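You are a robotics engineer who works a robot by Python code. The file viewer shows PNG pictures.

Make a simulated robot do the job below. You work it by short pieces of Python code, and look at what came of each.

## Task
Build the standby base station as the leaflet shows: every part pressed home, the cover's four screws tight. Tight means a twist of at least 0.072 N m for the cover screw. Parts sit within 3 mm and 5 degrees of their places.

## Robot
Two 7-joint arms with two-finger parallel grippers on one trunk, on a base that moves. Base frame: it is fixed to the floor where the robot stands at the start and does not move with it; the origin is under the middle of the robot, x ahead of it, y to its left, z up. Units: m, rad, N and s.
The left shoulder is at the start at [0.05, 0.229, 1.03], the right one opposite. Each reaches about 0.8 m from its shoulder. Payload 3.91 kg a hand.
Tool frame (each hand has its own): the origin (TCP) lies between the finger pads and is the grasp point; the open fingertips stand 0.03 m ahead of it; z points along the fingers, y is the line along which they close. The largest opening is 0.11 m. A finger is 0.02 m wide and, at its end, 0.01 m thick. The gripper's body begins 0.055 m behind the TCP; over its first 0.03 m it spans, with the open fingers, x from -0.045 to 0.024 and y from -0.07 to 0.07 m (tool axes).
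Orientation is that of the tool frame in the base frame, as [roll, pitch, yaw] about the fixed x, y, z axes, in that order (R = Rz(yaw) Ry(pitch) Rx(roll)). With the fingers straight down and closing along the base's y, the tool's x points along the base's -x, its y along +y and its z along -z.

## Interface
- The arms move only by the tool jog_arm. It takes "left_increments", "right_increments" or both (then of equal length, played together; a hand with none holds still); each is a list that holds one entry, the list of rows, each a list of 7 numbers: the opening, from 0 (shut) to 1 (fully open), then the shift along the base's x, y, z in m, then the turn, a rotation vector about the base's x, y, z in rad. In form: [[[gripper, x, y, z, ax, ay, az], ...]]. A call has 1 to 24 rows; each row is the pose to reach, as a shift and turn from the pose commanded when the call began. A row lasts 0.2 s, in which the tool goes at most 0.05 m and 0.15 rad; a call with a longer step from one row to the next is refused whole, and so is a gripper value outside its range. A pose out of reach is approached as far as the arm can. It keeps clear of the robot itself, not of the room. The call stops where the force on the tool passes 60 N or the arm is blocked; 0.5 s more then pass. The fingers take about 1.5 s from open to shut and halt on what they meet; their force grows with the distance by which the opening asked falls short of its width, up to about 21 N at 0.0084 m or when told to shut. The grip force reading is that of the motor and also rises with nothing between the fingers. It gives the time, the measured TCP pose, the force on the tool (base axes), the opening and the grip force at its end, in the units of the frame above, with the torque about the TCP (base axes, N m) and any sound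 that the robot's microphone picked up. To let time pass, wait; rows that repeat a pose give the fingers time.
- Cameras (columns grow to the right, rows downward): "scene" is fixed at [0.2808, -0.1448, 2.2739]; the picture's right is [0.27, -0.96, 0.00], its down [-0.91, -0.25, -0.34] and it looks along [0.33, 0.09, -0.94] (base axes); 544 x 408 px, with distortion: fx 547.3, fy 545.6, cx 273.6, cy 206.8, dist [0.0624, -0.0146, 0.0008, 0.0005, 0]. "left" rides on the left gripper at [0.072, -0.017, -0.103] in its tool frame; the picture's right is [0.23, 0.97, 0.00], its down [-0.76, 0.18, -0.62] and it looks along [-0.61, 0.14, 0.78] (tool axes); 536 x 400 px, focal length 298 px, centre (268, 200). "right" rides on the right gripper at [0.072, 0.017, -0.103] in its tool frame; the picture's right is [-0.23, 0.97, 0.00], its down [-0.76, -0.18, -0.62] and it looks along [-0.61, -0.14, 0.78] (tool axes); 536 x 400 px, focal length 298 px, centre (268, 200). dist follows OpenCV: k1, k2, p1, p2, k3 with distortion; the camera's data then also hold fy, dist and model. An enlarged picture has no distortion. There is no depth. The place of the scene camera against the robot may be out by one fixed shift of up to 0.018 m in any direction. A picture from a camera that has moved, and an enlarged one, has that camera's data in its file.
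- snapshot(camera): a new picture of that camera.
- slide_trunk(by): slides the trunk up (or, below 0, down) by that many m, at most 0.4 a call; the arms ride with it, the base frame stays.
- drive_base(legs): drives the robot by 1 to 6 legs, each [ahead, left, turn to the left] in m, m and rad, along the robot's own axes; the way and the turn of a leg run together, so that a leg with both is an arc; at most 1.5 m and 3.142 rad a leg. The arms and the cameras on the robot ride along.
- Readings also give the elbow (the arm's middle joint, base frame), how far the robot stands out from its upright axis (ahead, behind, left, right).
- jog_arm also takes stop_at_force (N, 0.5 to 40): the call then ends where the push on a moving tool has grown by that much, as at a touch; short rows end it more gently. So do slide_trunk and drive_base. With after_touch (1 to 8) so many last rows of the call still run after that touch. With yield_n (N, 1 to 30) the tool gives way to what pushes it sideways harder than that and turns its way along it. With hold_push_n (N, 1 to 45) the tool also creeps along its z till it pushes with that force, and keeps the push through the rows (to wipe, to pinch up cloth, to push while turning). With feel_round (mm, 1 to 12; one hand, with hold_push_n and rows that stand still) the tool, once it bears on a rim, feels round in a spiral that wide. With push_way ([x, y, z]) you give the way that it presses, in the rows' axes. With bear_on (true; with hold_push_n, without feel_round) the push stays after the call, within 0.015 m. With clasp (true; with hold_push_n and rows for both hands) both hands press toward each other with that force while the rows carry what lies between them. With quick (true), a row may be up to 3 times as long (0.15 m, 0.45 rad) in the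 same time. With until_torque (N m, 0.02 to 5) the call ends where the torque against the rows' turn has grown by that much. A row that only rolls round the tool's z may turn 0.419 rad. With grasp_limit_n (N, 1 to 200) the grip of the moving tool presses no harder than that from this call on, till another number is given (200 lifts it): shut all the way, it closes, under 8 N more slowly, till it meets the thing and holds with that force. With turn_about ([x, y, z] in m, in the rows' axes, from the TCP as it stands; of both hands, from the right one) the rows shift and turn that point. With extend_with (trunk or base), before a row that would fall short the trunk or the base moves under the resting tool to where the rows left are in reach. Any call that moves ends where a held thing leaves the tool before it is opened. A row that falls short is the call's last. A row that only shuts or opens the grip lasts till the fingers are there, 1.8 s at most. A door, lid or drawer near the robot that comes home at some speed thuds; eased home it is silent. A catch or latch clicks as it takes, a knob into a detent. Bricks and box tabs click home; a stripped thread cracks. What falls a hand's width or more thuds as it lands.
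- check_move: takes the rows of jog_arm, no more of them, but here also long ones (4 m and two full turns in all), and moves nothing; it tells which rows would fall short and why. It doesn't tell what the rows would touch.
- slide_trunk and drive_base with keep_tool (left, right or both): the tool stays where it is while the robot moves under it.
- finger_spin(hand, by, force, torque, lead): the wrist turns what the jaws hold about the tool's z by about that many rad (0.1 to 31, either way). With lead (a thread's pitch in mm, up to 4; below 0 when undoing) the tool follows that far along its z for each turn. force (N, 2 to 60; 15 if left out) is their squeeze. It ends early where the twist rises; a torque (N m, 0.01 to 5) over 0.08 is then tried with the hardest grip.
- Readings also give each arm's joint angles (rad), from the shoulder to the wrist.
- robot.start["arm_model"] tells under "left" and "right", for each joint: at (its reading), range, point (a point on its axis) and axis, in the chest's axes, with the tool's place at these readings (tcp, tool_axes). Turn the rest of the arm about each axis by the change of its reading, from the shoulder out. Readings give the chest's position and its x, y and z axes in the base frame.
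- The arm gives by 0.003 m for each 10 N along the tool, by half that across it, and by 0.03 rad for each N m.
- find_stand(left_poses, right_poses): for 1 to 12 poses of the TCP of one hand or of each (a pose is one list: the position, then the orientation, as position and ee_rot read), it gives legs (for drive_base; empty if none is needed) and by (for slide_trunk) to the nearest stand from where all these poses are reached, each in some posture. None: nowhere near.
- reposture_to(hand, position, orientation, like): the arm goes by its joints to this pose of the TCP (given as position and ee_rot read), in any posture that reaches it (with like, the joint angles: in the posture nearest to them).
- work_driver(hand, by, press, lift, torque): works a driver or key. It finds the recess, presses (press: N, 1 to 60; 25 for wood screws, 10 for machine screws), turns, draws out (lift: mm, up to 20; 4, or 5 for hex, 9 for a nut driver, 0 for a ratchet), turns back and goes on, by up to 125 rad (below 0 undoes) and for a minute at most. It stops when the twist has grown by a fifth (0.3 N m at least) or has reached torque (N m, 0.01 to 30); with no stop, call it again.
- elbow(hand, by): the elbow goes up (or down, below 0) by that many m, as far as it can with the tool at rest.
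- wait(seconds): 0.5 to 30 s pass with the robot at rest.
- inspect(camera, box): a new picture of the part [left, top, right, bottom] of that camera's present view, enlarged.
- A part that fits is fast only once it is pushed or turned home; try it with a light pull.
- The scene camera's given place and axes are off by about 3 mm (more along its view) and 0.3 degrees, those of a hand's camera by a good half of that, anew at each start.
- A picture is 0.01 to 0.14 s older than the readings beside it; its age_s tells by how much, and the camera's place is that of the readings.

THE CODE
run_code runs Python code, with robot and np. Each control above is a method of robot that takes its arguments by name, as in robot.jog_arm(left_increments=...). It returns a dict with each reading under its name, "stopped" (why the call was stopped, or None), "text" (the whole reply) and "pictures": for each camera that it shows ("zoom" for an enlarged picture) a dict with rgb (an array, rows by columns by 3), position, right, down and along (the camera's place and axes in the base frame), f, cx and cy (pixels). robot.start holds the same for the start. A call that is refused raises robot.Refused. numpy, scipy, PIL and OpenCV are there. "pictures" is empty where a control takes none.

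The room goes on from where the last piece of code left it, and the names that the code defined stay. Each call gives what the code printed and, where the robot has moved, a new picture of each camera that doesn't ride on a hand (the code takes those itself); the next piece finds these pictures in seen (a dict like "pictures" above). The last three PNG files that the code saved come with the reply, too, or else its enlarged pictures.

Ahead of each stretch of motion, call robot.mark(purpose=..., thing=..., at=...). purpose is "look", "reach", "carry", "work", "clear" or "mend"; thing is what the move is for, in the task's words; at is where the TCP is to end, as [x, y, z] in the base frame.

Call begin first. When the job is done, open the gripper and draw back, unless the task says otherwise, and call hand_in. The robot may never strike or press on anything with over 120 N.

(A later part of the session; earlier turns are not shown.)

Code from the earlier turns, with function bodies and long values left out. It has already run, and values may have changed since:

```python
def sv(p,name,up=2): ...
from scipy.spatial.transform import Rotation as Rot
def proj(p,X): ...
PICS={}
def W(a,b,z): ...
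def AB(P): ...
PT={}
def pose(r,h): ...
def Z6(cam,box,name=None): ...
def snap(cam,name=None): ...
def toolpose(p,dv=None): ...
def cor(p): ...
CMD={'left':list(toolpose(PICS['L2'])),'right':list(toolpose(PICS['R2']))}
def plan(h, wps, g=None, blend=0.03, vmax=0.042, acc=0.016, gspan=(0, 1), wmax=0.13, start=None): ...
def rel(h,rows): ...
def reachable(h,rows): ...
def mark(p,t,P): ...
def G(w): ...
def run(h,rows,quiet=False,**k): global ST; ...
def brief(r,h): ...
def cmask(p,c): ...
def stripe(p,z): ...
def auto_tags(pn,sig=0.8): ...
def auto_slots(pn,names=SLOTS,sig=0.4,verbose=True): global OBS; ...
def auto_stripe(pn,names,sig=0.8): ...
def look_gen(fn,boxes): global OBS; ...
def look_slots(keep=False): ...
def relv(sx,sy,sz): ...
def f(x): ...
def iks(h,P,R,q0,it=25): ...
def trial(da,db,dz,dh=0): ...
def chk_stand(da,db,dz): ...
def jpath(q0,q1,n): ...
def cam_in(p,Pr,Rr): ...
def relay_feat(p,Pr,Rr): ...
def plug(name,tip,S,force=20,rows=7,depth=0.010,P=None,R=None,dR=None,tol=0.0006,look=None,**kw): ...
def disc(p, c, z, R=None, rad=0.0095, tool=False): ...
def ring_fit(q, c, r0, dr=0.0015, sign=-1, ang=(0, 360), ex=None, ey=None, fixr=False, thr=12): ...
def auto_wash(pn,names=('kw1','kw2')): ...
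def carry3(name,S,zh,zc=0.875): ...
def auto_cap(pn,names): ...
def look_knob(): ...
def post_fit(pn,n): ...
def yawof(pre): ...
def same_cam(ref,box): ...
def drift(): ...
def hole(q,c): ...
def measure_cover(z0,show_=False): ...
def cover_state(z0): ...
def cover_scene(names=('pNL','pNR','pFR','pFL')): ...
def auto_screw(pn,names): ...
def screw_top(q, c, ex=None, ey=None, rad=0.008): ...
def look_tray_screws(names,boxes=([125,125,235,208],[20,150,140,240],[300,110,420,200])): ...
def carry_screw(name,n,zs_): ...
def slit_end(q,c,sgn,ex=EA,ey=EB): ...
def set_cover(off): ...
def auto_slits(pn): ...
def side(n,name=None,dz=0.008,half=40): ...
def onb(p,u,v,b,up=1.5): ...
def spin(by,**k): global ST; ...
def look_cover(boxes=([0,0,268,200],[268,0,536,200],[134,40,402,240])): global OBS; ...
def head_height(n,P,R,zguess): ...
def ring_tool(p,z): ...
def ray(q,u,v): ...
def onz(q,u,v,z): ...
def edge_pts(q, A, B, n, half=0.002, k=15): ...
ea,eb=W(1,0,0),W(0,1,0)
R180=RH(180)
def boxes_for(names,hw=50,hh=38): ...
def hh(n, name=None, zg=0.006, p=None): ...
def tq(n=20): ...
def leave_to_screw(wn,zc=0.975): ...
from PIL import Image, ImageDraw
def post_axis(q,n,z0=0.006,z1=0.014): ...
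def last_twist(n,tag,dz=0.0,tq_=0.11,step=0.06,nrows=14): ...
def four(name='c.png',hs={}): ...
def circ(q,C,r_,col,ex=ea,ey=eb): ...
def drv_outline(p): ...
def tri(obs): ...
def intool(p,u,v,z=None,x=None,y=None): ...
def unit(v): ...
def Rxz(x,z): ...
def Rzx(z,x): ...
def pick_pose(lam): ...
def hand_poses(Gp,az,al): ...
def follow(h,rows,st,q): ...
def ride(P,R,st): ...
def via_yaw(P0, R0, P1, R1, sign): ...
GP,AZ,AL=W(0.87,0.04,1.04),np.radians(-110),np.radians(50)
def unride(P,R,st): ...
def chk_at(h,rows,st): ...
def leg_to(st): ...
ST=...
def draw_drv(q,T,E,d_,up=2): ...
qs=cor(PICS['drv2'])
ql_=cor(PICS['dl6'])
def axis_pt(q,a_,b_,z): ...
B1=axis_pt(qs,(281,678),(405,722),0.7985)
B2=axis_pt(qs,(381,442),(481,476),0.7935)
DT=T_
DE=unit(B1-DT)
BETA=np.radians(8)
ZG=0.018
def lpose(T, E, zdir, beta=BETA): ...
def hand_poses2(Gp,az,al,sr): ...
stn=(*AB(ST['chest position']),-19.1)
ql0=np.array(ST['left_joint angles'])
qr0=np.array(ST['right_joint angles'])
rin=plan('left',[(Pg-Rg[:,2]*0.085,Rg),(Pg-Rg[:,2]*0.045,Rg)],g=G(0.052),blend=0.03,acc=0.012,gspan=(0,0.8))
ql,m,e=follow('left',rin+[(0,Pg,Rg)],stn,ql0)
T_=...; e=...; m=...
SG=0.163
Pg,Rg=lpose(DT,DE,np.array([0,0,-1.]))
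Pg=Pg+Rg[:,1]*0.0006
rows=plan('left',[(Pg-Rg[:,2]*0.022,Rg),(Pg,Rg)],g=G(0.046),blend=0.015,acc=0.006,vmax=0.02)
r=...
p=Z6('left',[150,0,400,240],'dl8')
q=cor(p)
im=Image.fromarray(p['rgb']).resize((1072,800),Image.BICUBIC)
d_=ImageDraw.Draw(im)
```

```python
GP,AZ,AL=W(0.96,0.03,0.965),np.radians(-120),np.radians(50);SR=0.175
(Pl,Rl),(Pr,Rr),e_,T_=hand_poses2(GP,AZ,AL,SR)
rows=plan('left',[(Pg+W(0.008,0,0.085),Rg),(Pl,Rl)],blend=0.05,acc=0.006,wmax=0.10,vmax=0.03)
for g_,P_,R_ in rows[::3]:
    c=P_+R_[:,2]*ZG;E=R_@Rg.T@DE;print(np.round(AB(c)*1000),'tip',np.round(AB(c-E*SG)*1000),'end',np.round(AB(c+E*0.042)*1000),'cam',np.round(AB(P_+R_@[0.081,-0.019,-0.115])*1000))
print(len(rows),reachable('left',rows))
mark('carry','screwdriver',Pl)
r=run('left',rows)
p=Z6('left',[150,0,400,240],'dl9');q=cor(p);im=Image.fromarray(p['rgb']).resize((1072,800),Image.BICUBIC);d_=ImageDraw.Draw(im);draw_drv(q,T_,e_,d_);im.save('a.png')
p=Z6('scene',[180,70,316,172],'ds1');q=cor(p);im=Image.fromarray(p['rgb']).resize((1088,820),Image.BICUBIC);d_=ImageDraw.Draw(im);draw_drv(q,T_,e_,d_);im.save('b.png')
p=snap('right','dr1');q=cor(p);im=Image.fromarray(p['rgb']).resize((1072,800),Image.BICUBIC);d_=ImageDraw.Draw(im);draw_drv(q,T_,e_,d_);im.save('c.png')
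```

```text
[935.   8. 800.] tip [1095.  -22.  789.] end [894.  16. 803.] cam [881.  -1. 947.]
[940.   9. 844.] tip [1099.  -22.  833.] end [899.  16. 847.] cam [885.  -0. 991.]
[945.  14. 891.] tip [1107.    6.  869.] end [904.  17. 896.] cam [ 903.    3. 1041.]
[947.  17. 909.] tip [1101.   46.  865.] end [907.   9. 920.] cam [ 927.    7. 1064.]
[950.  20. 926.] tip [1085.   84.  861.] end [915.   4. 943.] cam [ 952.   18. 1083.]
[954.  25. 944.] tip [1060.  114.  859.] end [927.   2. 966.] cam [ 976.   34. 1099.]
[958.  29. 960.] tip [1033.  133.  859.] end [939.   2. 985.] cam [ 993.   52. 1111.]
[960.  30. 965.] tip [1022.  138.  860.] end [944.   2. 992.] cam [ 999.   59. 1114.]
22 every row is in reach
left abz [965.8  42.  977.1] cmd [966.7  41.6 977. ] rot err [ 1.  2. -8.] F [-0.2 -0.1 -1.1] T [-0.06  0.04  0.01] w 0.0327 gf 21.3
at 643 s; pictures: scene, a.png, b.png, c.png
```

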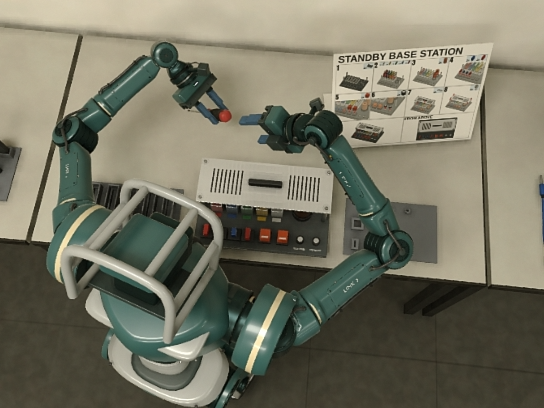

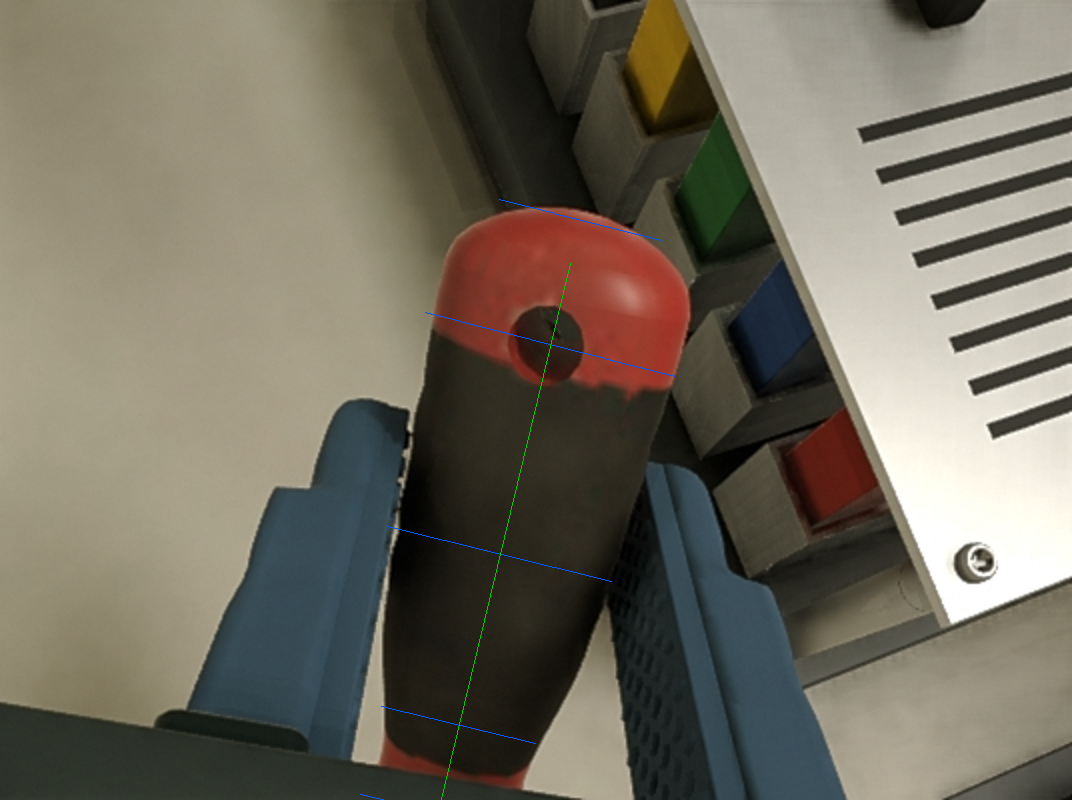

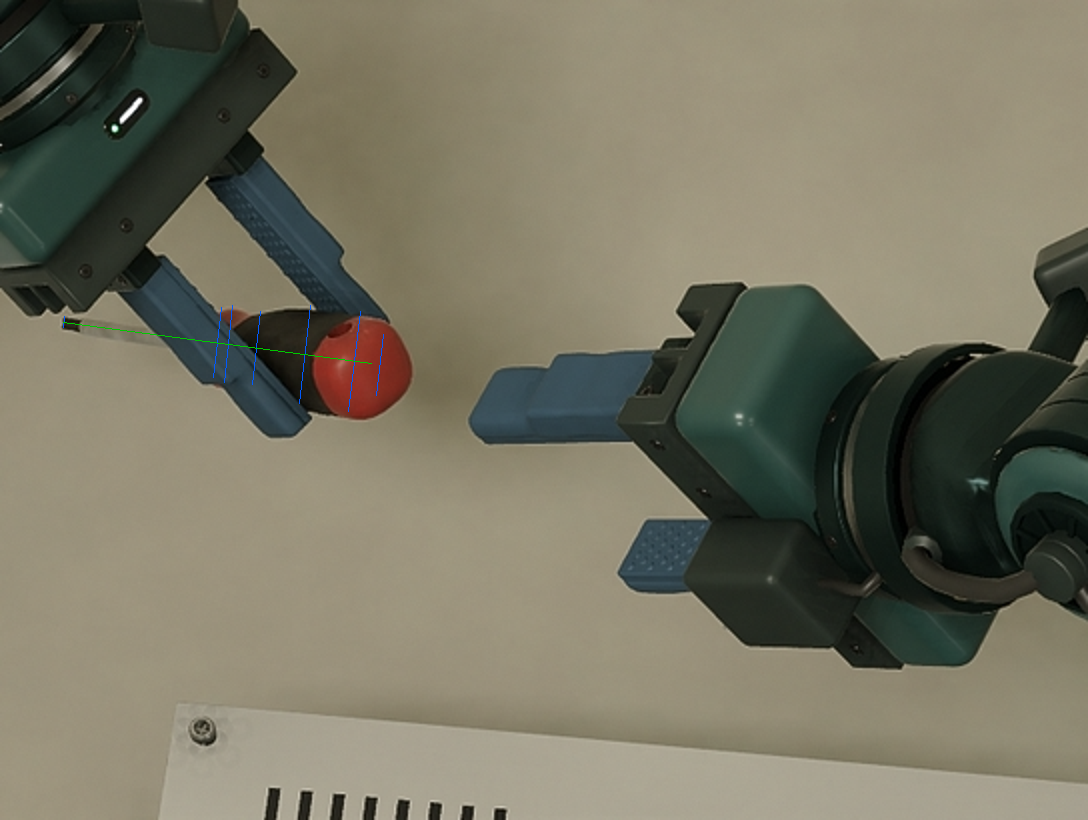

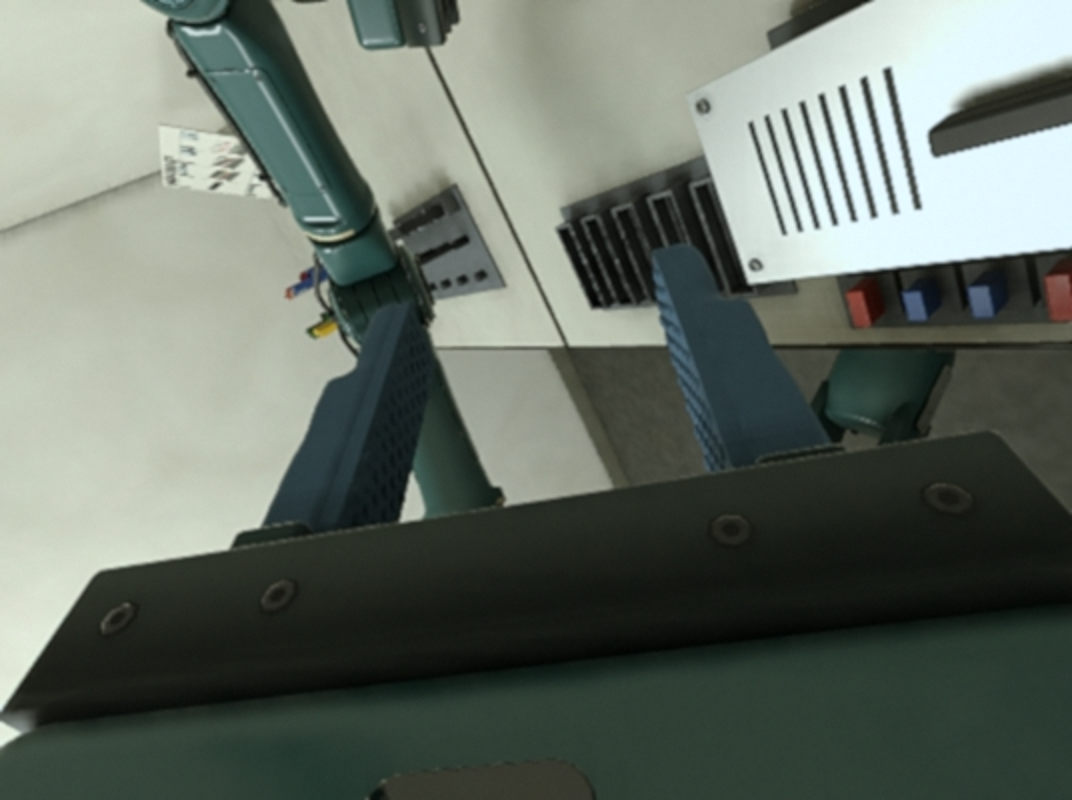

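```python
SR=0.178;Pr=T_+SR*e_;Ppre=T_+0.250*e_
rows=plan('right',[(Ppre+0.04*e_,Rr),(Ppre,Rr)],g=G(0.050),blend=0.035,acc=0.01,vmax=0.036)
print(len(rows),reachable('right',rows+[(G(0.05),Pr,Rr)]))
mark('reach','screwdriver',Pr)
r=run('right',rows)
p=Z6('right',[170,0,370,210],'dr2');q=cor(p);im=Image.fromarray(p['rgb']).resize((1072,800),Image.BICUBIC);d_=ImageDraw.Draw(im);draw_drv(q,T_,e_,d_);im.save('a.png')
p=snap('left','dl10');sv(p,'b.png',2)
p=Z6('scene',[180,80,270,148],'ds2');q=cor(p);im=Image.fromarray(p['rgb']).resize((1088,820),Image.BICUBIC);d_=ImageDraw.Draw(im);draw_drv(q,T_,e_,d_);im.save('c.png')
```

```text
10 every row is in reach
right abz [ 927.   -27.7 1021. ] cmd [ 926.7  -27.7 1020.9] rot err [-5.  6.  3.] F [-0.2  0.6  0. ] T [0.04 0.   0.02] w 0.0495 gf 0.1
at 646 s; pictures: scene, a.png, b.png, c.png
```

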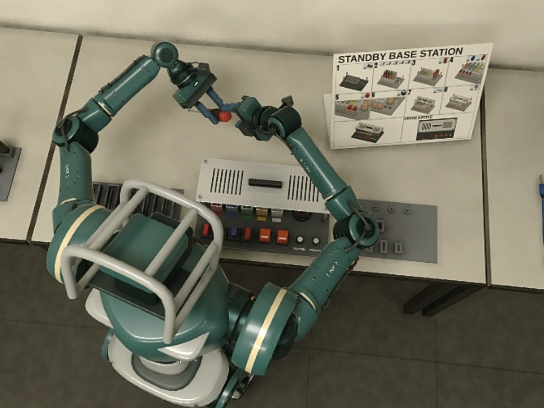

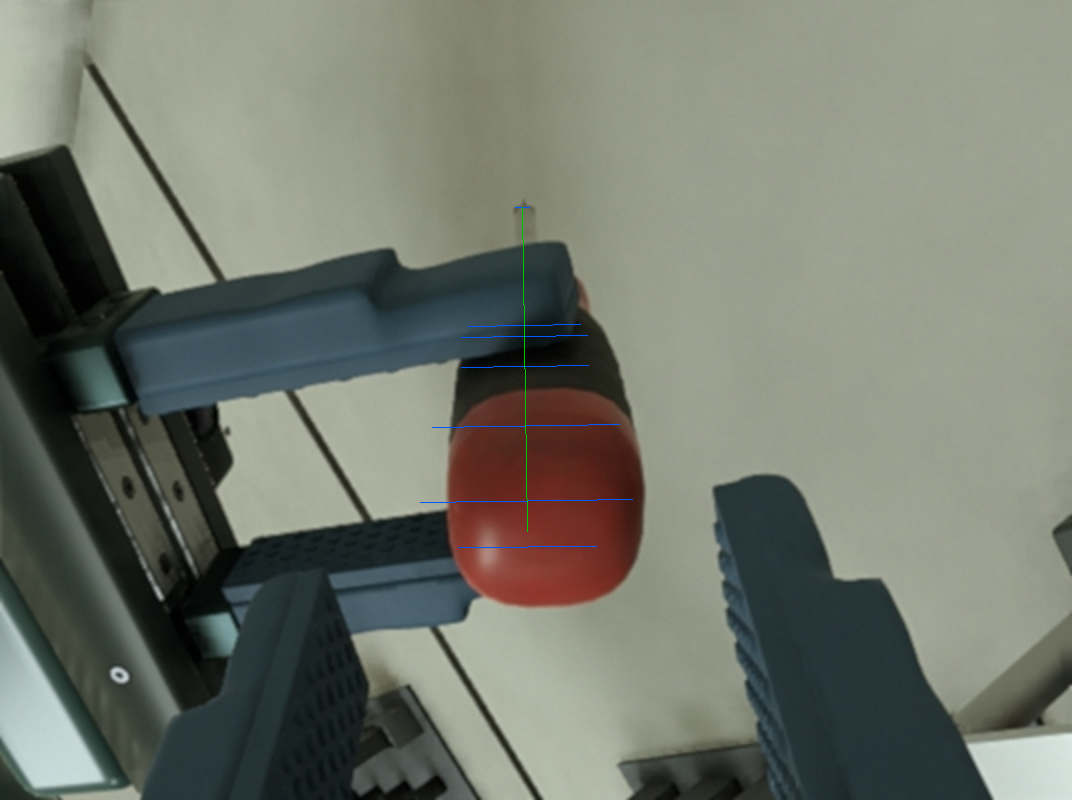

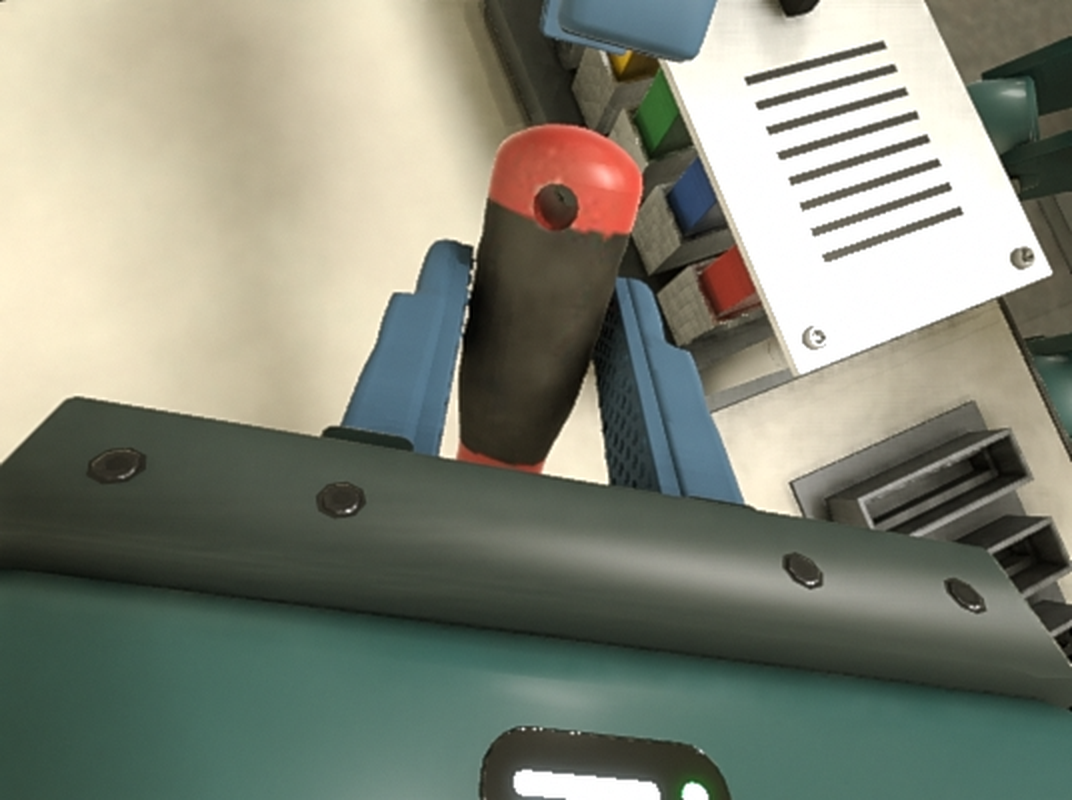

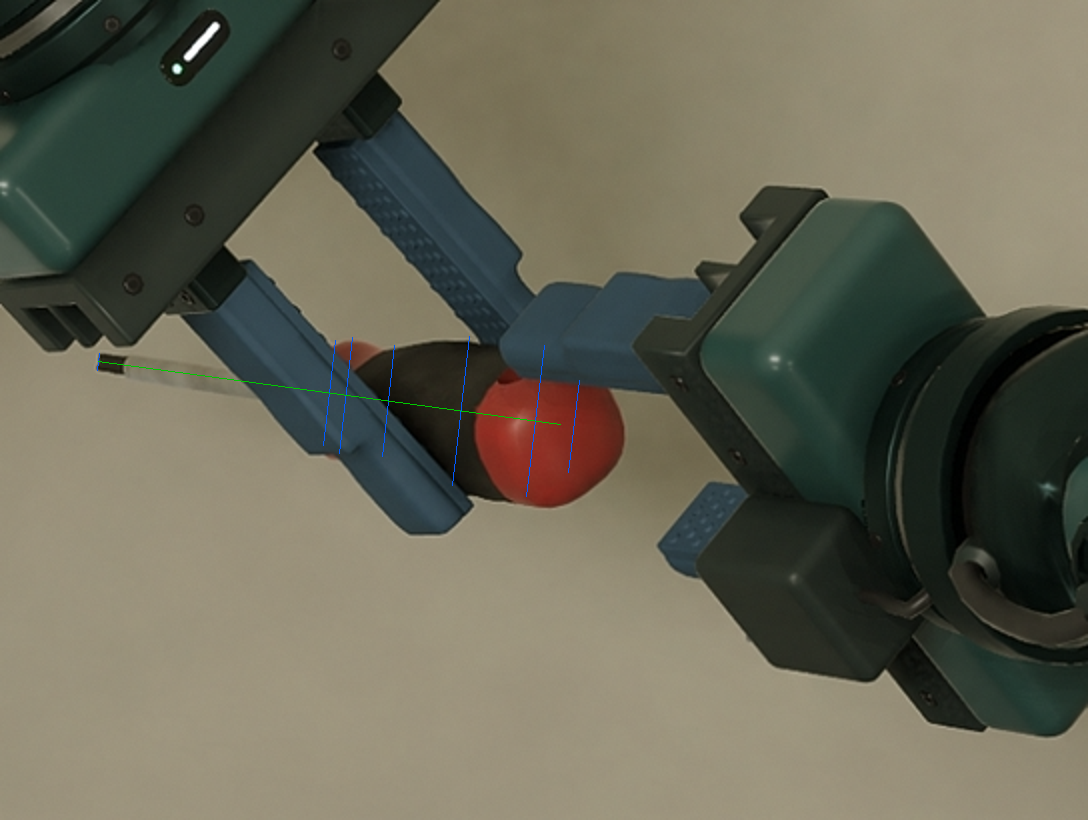

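```python
pz=Z6('right',[238,30,298,75],'dr3');sv(pz,'a.png',2)
Pm,Rm=toolpose(PICS['dr2']);print('tool',np.round(AB(Pm)*1000,1))
def lat(q,X,E,uv):
    # row: lateral direction of this camera, and the offset of the seen point from X along it
    o=np.array(q['position']);n=unit(np.cross(E,X-o));d=unit(ray(q,uv[0]/2-0.25,uv[1]/2-0.25));Y=o+d*((X-o)@d);return n,(Y-X)@n
def fit_pt(s,obs):
    X=T_+s*e_;A=[];b=[]
    for nm,uv in obs:
        n,o=lat(cor(PICS[nm]),X,e_,uv);A.append(Rm[:,:2].T@n);b.append(o)
    x=np.linalg.lstsq(np.array(A),np.array(b),rcond=None)[0];print(s,'offset',np.round(x*1000,2),'res',np.round((np.array(A)@x-b)*1000,2));return X+Rm[:,:2]@x
XB=fit_pt(0.185,[('dr2',(545,490)),('dl9',(548,375)),('ds2',(520,428))])
XT=fit_pt(0.003,[('dr2',(524,208)),('ds2',(110,364))])
for nm,X_ in(('barrel',XB),('tip',XT)): print(nm,'in tool',np.round(Rm.T@(X_-Pm)*1000,2))
print('tip by right cam at z=250',np.round(intool(PICS['dr2'],524/2-0.25,201/2-0.25,z=0.250)*1000,2))
```

```text
tool [ 927.3  -29.  1020.9]
0.185 offset [-0.77  2.61] res [-0.19  0.17 -0.26]
0.003 offset [0.15 0.36] res [ 0. -0.]
barrel in tool [-1.76  1.7  65.59]
tip in tool [ -0.25  -1.58 247.59]
tip by right cam at z=250 [  1.32  -1.22 250.  ]
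at 646 s; pictures: a.png
```

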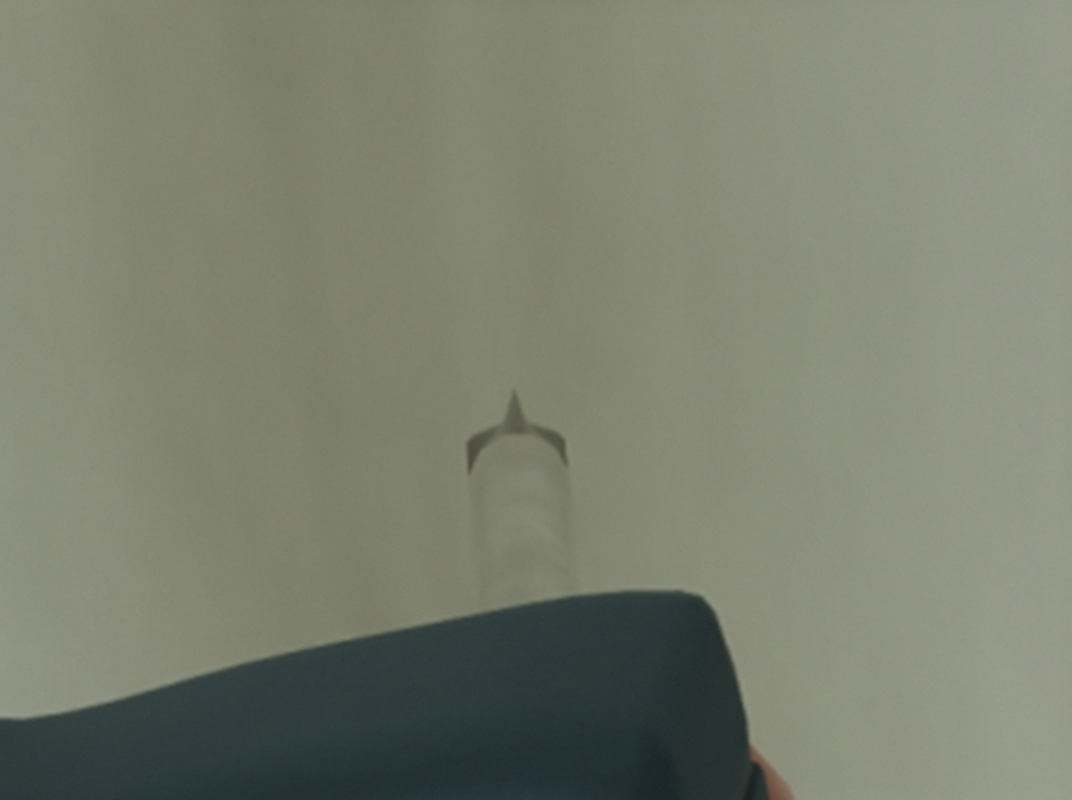

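```python
E2=unit(XB-XT);T2=XT-0.003*E2
Rt=Rzx(-E2,Rm[:,0]);Pt=T2+SR*E2
dR=Rt@Rm.T;C0,R0=CMD['right'];tg=C0+(Pt-Pm);Rc=dR@R0
rows=plan('right',[(tg+0.05*E2,Rc),(tg,Rc)],g=G(0.046),blend=0.015,acc=0.006,vmax=0.02)
print(len(rows),reachable('right',rows))
r=run('right',rows,stop_at_force=5);brief(r,'left')
p=Z6('right',[170,0,370,240],'dr4');q=cor(p);im=Image.fromarray(p['rgb']).resize((1072,800),Image.BICUBIC);d_=ImageDraw.Draw(im);Pm,Rm=toolpose(p);draw_drv(q,Pm+Rm[:,2]*SR,-Rm[:,2],d_);im.save('a.png')
p=Z6('left',[150,0,400,240],'dl11');q=cor(p);im=Image.fromarray(p['rgb']).resize((1072,800),Image.BICUBIC);d_=ImageDraw.Draw(im);draw_drv(q,Pm+Rm[:,2]*SR,-Rm[:,2],d_);im.save('b.png')
p=Z6('right',[238,40,298,85],'dr5');sv(p,'c.png',1)
print('barrel',np.round(Rm.T@(XB-Pm)*1000,2),'tip',np.round(Rm.T@(XT-Pm)*1000,2))
```

```text
7 every row is in reach
right abz [952.6  22.5 972.1] cmd [952.2  20.3 972.7] rot err [-7.  3.  4.] F [0.2 1.1 0.8] T [ 0.02  0.02 -0.03] w 0.0458 gf 0.1  
left abz [966.   41.7 977.2] cmd [966.7  41.6 977. ] rot err [ 0.  1. -6.] F [-0.  -0.7 -1.5] T [-0.01  0.    0.01] w 0.0327 gf 21.5  
barrel [ 0.39  0.33 -8.79] tip [  0.18  -0.26 173.24]
at 650 s; pictures: scene, a.png, b.png, c.png
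```

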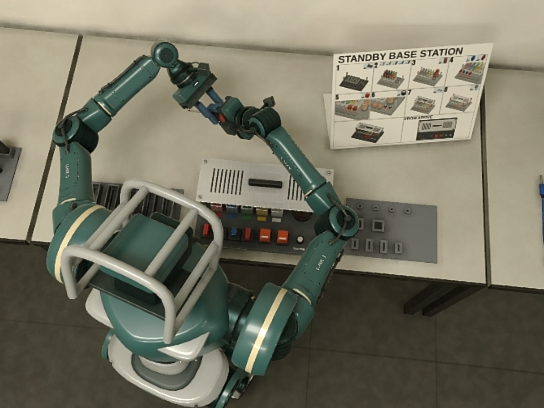

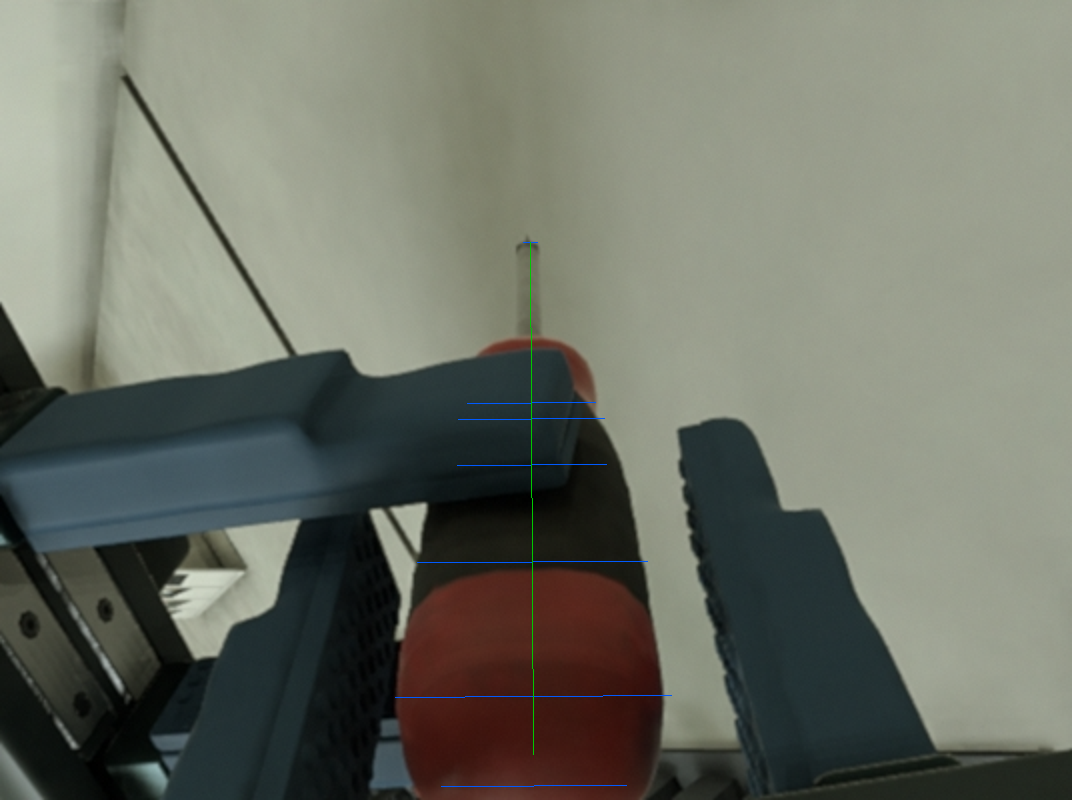

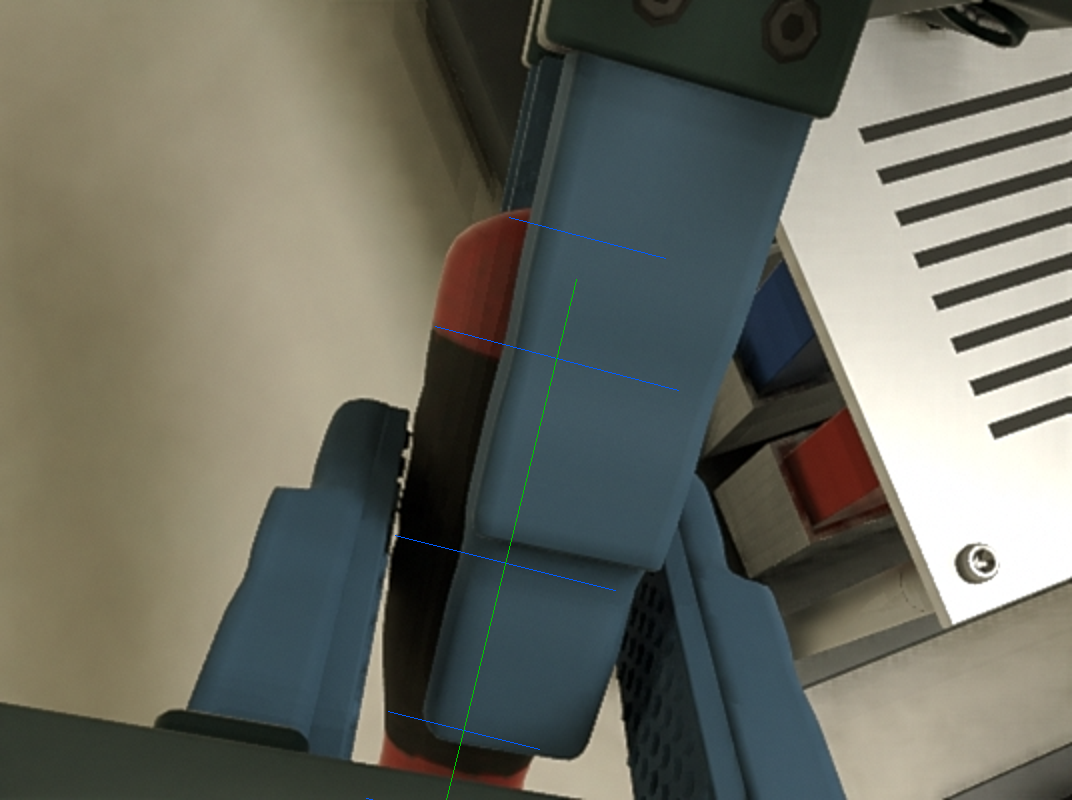

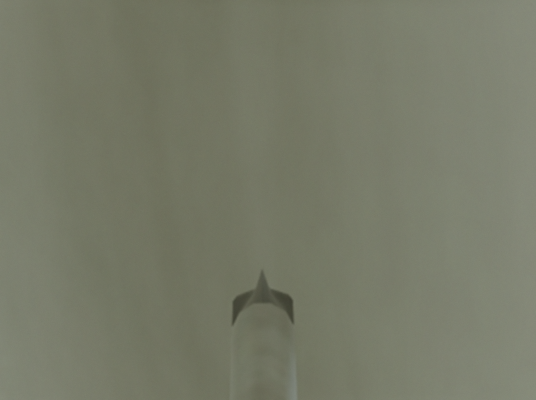

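```python
mark('reach','screwdriver',CMD['right'][0])
r=run('right',[(0.0,*CMD['right'])],grasp_limit_n=200);brief(r,'left')
HR=[x.copy() for x in CMD['right']];HL=[x.copy() for x in CMD['left']]
p=Z6('right',[238,40,298,85],'dr6')
assert 0.026<r['right_gripper_width']<0.037 and r['right_grasp_force']>18
C0,R0=CMD['left'];PL2=C0-R0[:,2]*0.075+W(-0.01,0.11,0.02);mark('clear','screwdriver',PL2)
r=run('left',[(G(0.048),C0,R0)])
assert r['left_gripper_width']>0.042
rows=plan('left',[(C0-R0[:,2]*0.075,R0),(PL2,R0)],blend=0.035,acc=0.01);print(reachable('left',rows))
r=run('left',rows);brief(r,'right')
p2=Z6('right',[238,40,298,85],'dr7');Image.fromarray(np.hstack([p['rgb'],p2['rgb']])).save('a.png')
p=Z6('right',[170,0,370,240],'dr8');q=cor(p);im=Image.fromarray(p['rgb']).resize((1072,800),Image.BICUBIC);d_=ImageDraw.Draw(im);Pm,Rm=toolpose(p);draw_drv(q,Pm+Rm[:,2]*0.1762,-Rm[:,2],d_);im.save('b.png')
p=Z6('scene',[180,80,270,148],'ds3');q=cor(p);im=Image.fromarray(p['rgb']).resize((1088,820),Image.BICUBIC);d_=ImageDraw.Draw(im);draw_drv(q,Pm+Rm[:,2]*0.1762,-Rm[:,2],d_);im.save('c.png')
```

```text
right abz [952.1  22.7 972. ] cmd [952.2  20.3 972.7] rot err [-7.  3.  4.] F [-0.5 -0.3  0.5] T [ 0.05 -0.02 -0.01] w 0.0292 gf 21.3  
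left abz [966.2  42.  977.1] cmd [966.7  41.6 977. ] rot err [-0.  0. -7.] F [ 0.4  0.4 -0.2] T [-0.06  0.02 -0.03] w 0.0327 gf 21.1  
left abz [966.3  41.9 977.2] cmd [966.7  41.6 977. ] rot err [  2.   1. -10.] F [ 0.4  0.5 -0.7] T [-0.01  0.01  0.01] w 0.0479 gf 0.2  
every row is in reach
left abz [ 983.1  199.  1048. ] cmd [ 984.6  199.9 1047.2] rot err [-2.  1. -6.] F [-0.6 -0.6 -0.1] T [ 0.01 -0.05  0.02] w 0.0479 gf 0.1  
right abz [952.3  22.8 971.9] cmd [952.2  20.3 972.7] rot err [-7.  3.  4.] F [-0.  -0.6 -0.5] T [-0.03 -0.    0.01] w 0.0294 gf 21.1
at 653 s; pictures: scene, a.png, b.png, c.png
```

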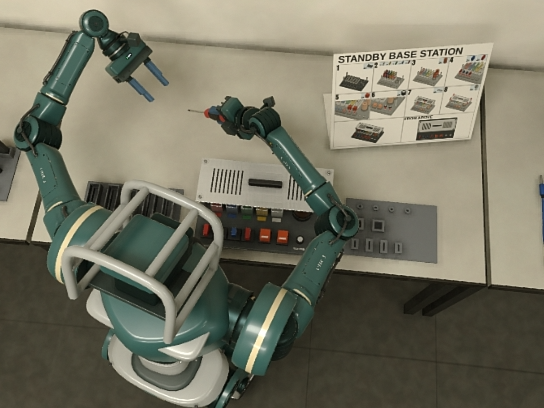

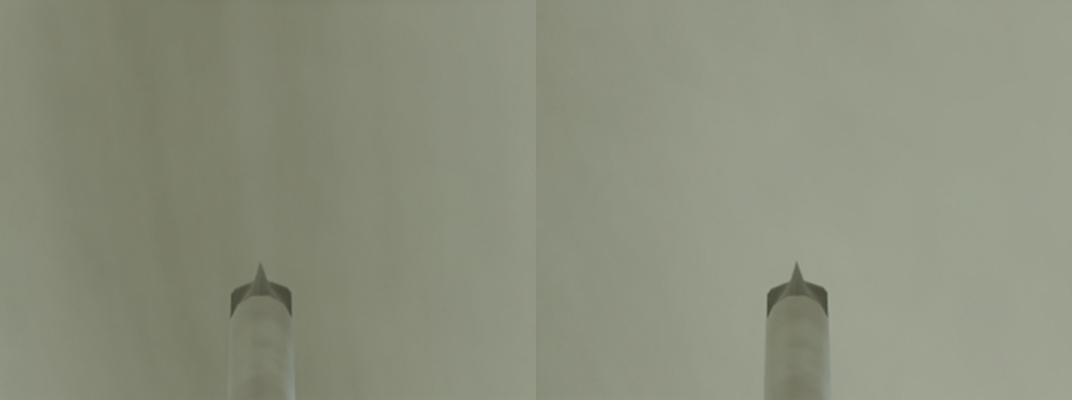

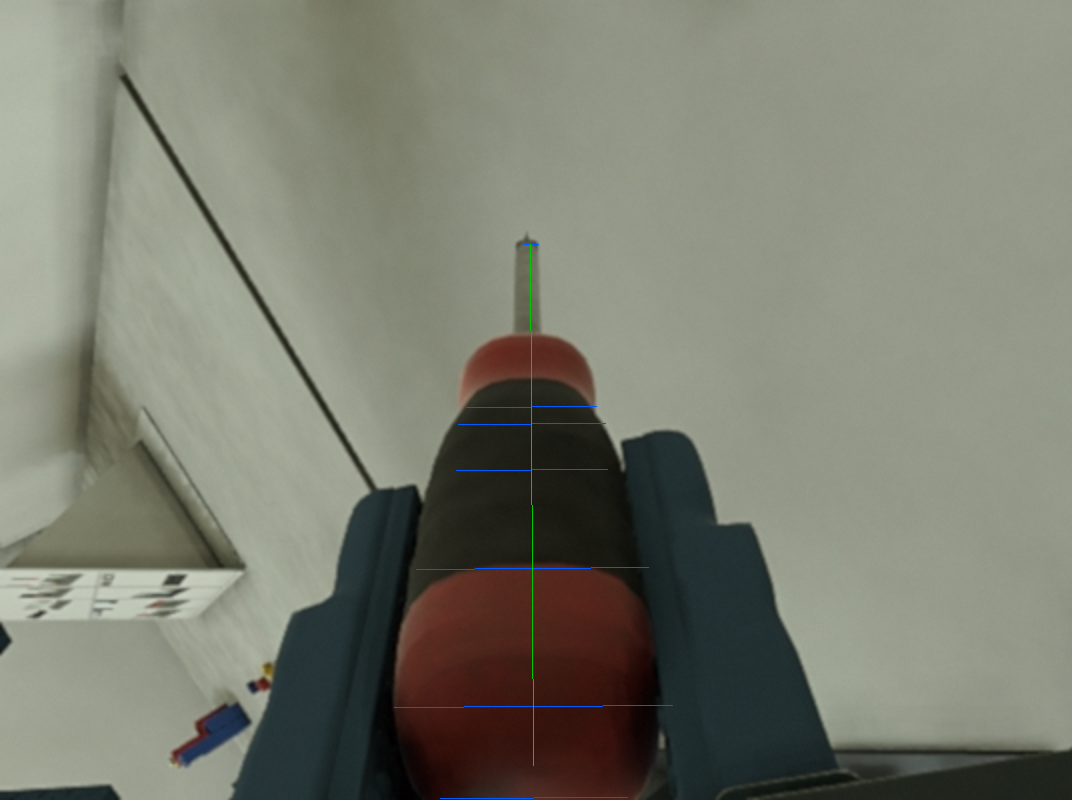

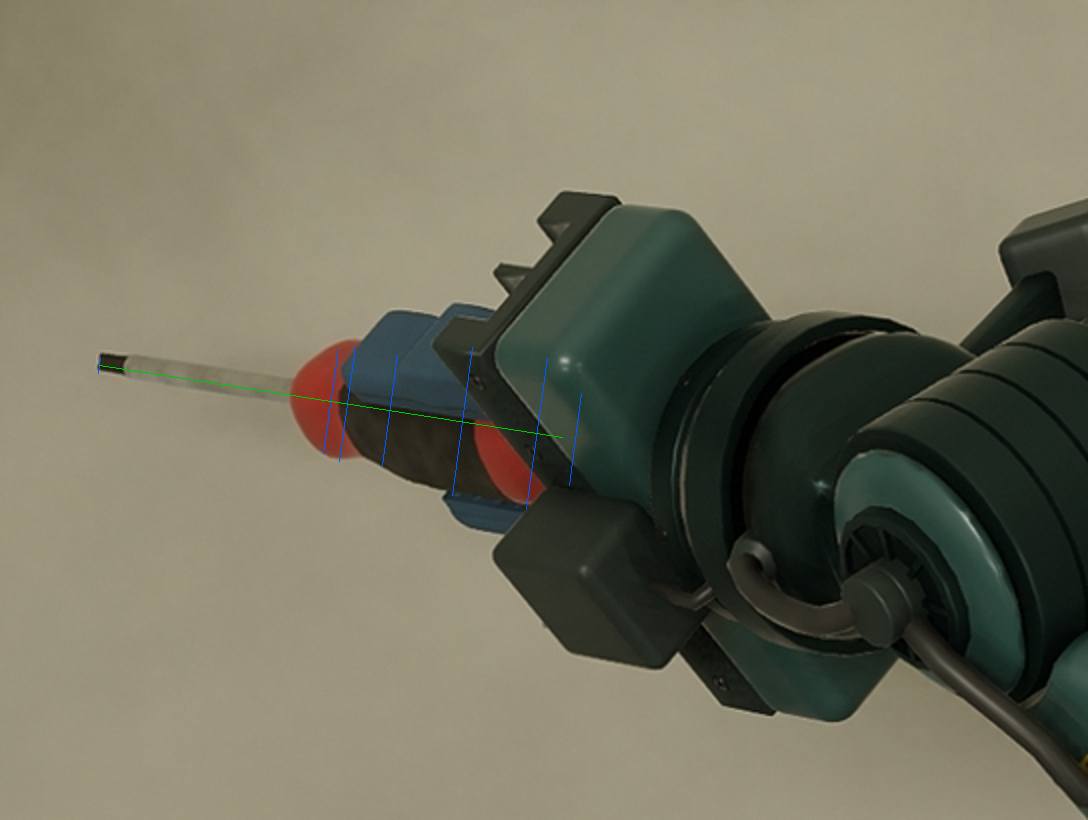

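```python
TIP=np.array([0.0009,-0.0005,0.1762])
SC={n:PT['p'+n]+W(0.0003,0.0002,0.0072+h_) for n,h_ in(('FL',0),('NL',0),('NR',0.0013),('FR',0.0018))}
def over(n,dz,R): return SC[n]+[0,0,dz]-R@TIP
def slerp2(R0,R1,t): return Rot.from_rotvec(Rot.from_matrix(R1@R0.T).as_rotvec()*t).as_matrix()@R0
C0,R0=CMD['right'];Pf=over('FL',0.022,R180)
Rmid=slerp2(R0,R180,0.55)
rows=plan('right',[(W(0.885,0.035,1.11),Rmid),(Pf+[0,0,0.02],R180),(Pf,R180)],blend=[0.06,0.015],acc=0.008,vmax=0.03,wmax=0.09)
print([tuple(np.round(AB(P_+R_@TIP)*1000).astype(int).tolist()) for g_,P_,R_ in rows]);print(reachable('right',rows))
tp=np.array([AB(P_+R_@TIP) for g_,P_,R_ in rows]);assert tp[tp[:,0]<0.90,2].min()>0.92
mark('carry','screwdriver',over('FL',0.005,R180))
r=run('right',rows);print(r['right_joint angles'])
p=Z6('right',[238,35,298,80],'w0');sv(p,'a.png',2)
```

```text
[(1021, 138, 863), (1016, 137, 867), (1007, 135, 873), (994, 132, 881), (980, 128, 891), (967, 124, 901), (953, 119, 911), (940, 112, 920), (927, 106, 927), (914, 99, 934), (901, 92, 940), (887, 85, 944), (874, 78, 945), (864, 69, 945), (856, 59, 945), (849, 56, 943), (846, 57, 932), (846, 57, 928)]
every row is in reach
right abz [ 846.    55.9 1103.6] cmd [ 845.6   56.8 1104.3] rot err [ 2. -7.  0.] F [-0.3  1.  -1.1] T [ 0.04 -0.02  0.01] w 0.0294 gf 21.1  
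[1.955, -0.22, -1.48, 1.075, -1.243, 1.745, 1.004]
at 657 s; pictures: scene, a.png
```

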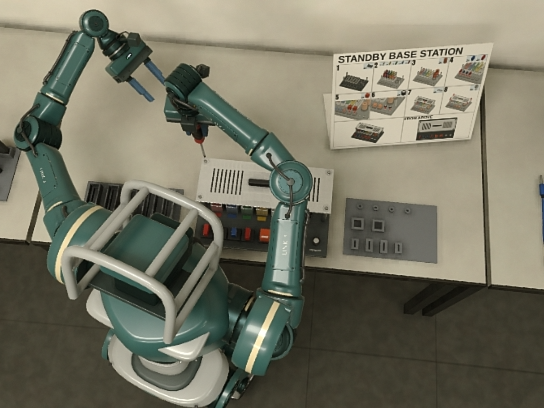

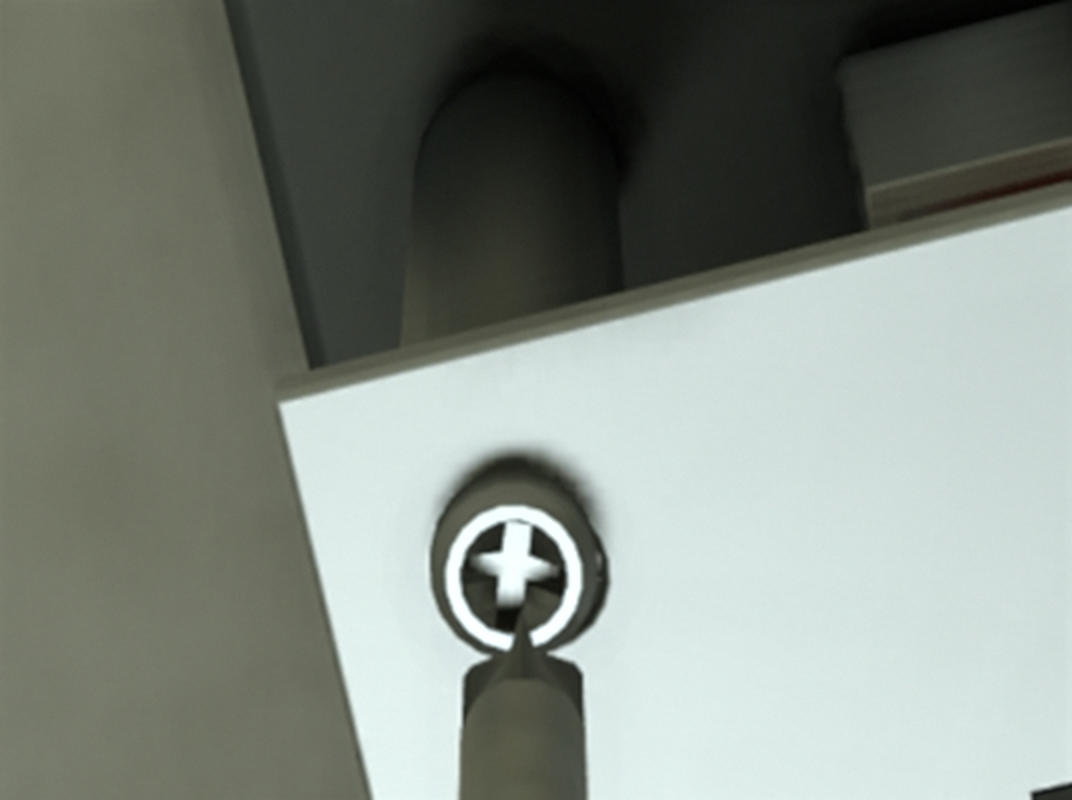

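```python
Pm,Rm=toolpose(p);zh=(SC['FL']-Pm)@Rm[:,2]
print('head',np.round(intool(p,514/2-0.25,577/2-0.25,z=zh)*1000,2),'tip',np.round(intool(p,521/2-0.25,648/2-0.25,z=0.1762)*1000,2),'model head',np.round(Rm.T@(SC['FL']-Pm)*1000,2))
qs=cor(snap('scene'));u,v=proj(qs,SC['FL']+[0,0,0.012]);ps=Z6('scene',[int(u-24),int(v-18),int(u+24),int(v+18)],'ws0');q=cor(ps)
im=Image.fromarray(ps['rgb']).resize((1088,820),Image.BICUBIC);d_=ImageDraw.Draw(im)
for z in np.arange(0,0.0301,0.005):
    c=proj(q,np.array([SC['FL']+[0,0,z]+eb*s_ for s_ in(0.004,0.008)]));d_.line([(x*2+0.5,y*2+0.5) for x,y in c],fill=(255,0,0))
c=proj(q,np.array([SC['FL'],SC['FL']+[0,0,0.04]]));d_.line([(x*2+0.5,y*2+0.5) for x,y in c],fill=(0,200,0))
im.save('a.png');print('tip over head by model',np.round(AB(Pm+Rm@TIP-SC['FL'])*1000,2))
```

```text
head [ -0.25  -1.45 197.21] tip [  1.66  -0.6  176.2 ] model head [ -0.8   -2.89 197.21]
tip over head by model [ 1.57 -2.4  21.02]
at 657 s; pictures: a.png
```

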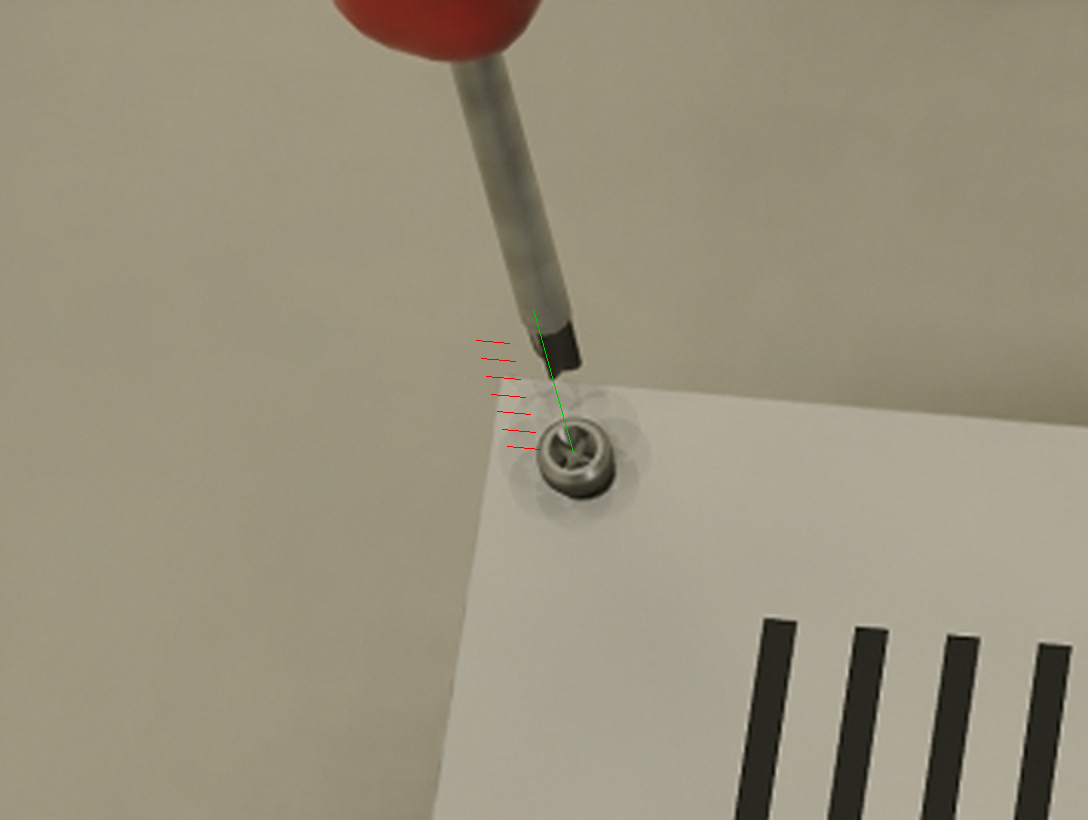

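```python
def rollz(R,a_): return R@Rot.from_rotvec([0,0,a_]).as_matrix()
C0,R0=CMD['right'];R1=rollz(R0,np.radians(7));tg=C0+W(-0.0017,0.0011,-0.0175);mark('reach','cover screw',tg-[0,0,0.006])
r=run('right',plan('right',[(tg,R1)],acc=0.004),stop_at_force=4)
p=Z6('right',[248,45,288,75],'w1');sv(p,'a.png',1)
def sview(n,name,dz=0.006):
    qs=cor(snap('scene'));u,v=proj(qs,SC[n]+[0,0,dz]);return Z6('scene',[int(u-12),int(v-9),int(u+12),int(v+9)],name)
sv(sview('FL','ws1'),'b.png',1)
```

```text
right abz [ 845.2   58.8 1086.1] cmd [ 843.9   57.9 1086.8] rot err [-1. -3.  5.] F [ 0.5 -0.2 -1.2] T [-0.   -0.01  0.  ] w 0.0294 gf 21.2
at 658 s; pictures: scene, a.png, b.png
```

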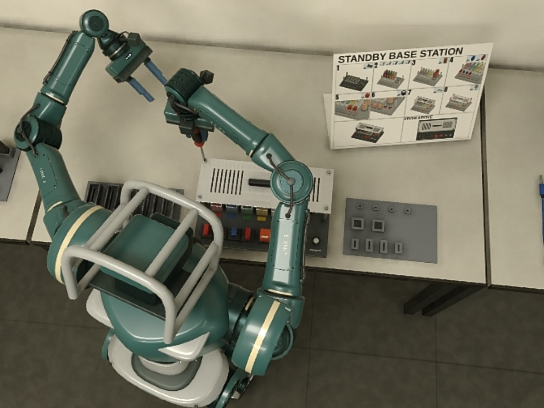

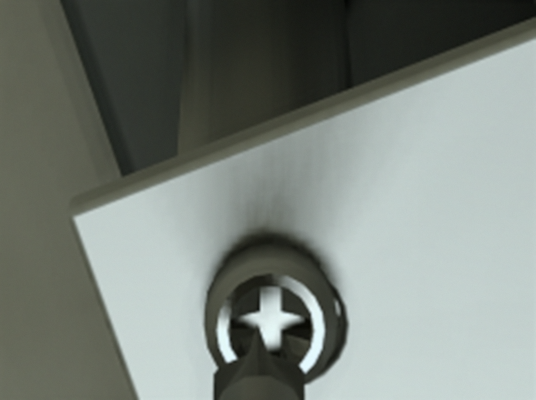

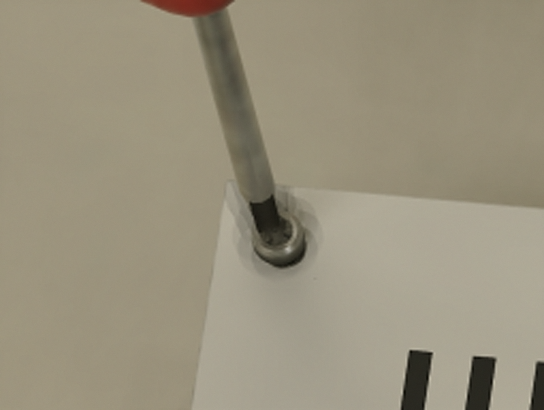

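```python
C0,R0=CMD['right'];tg=C0+W(0.0006,-0.0008,0);mark('work','cover screw',tg-[0,0,0.007])
r=run('right',[(0.0,tg,R0)]*9,hold_push_n=8);print(r.get('right_mean force'))
p=Z6('right',[248,48,288,78],'w2');sv(p,'a.png',1);sv(sview('FL','ws2'),'b.png',1)
Pm,Rm=toolpose(p);print('tip under head top',round((SC['FL']-Pm-Rm@TIP)[2]*1000,2))
```

```text
right abz [ 844.6   57.3 1081.4] cmd [ 844.5   57.1 1079.7] rot err [ 0. -2.  3.] F [0.2 0.3 5.6] T [0.01 0.03 0.02] w 0.0294 gf 20.8  
[-0.23, -0.09, 5.94]
tip under head top 0.59
at 660 s; pictures: scene, a.png, b.png
```

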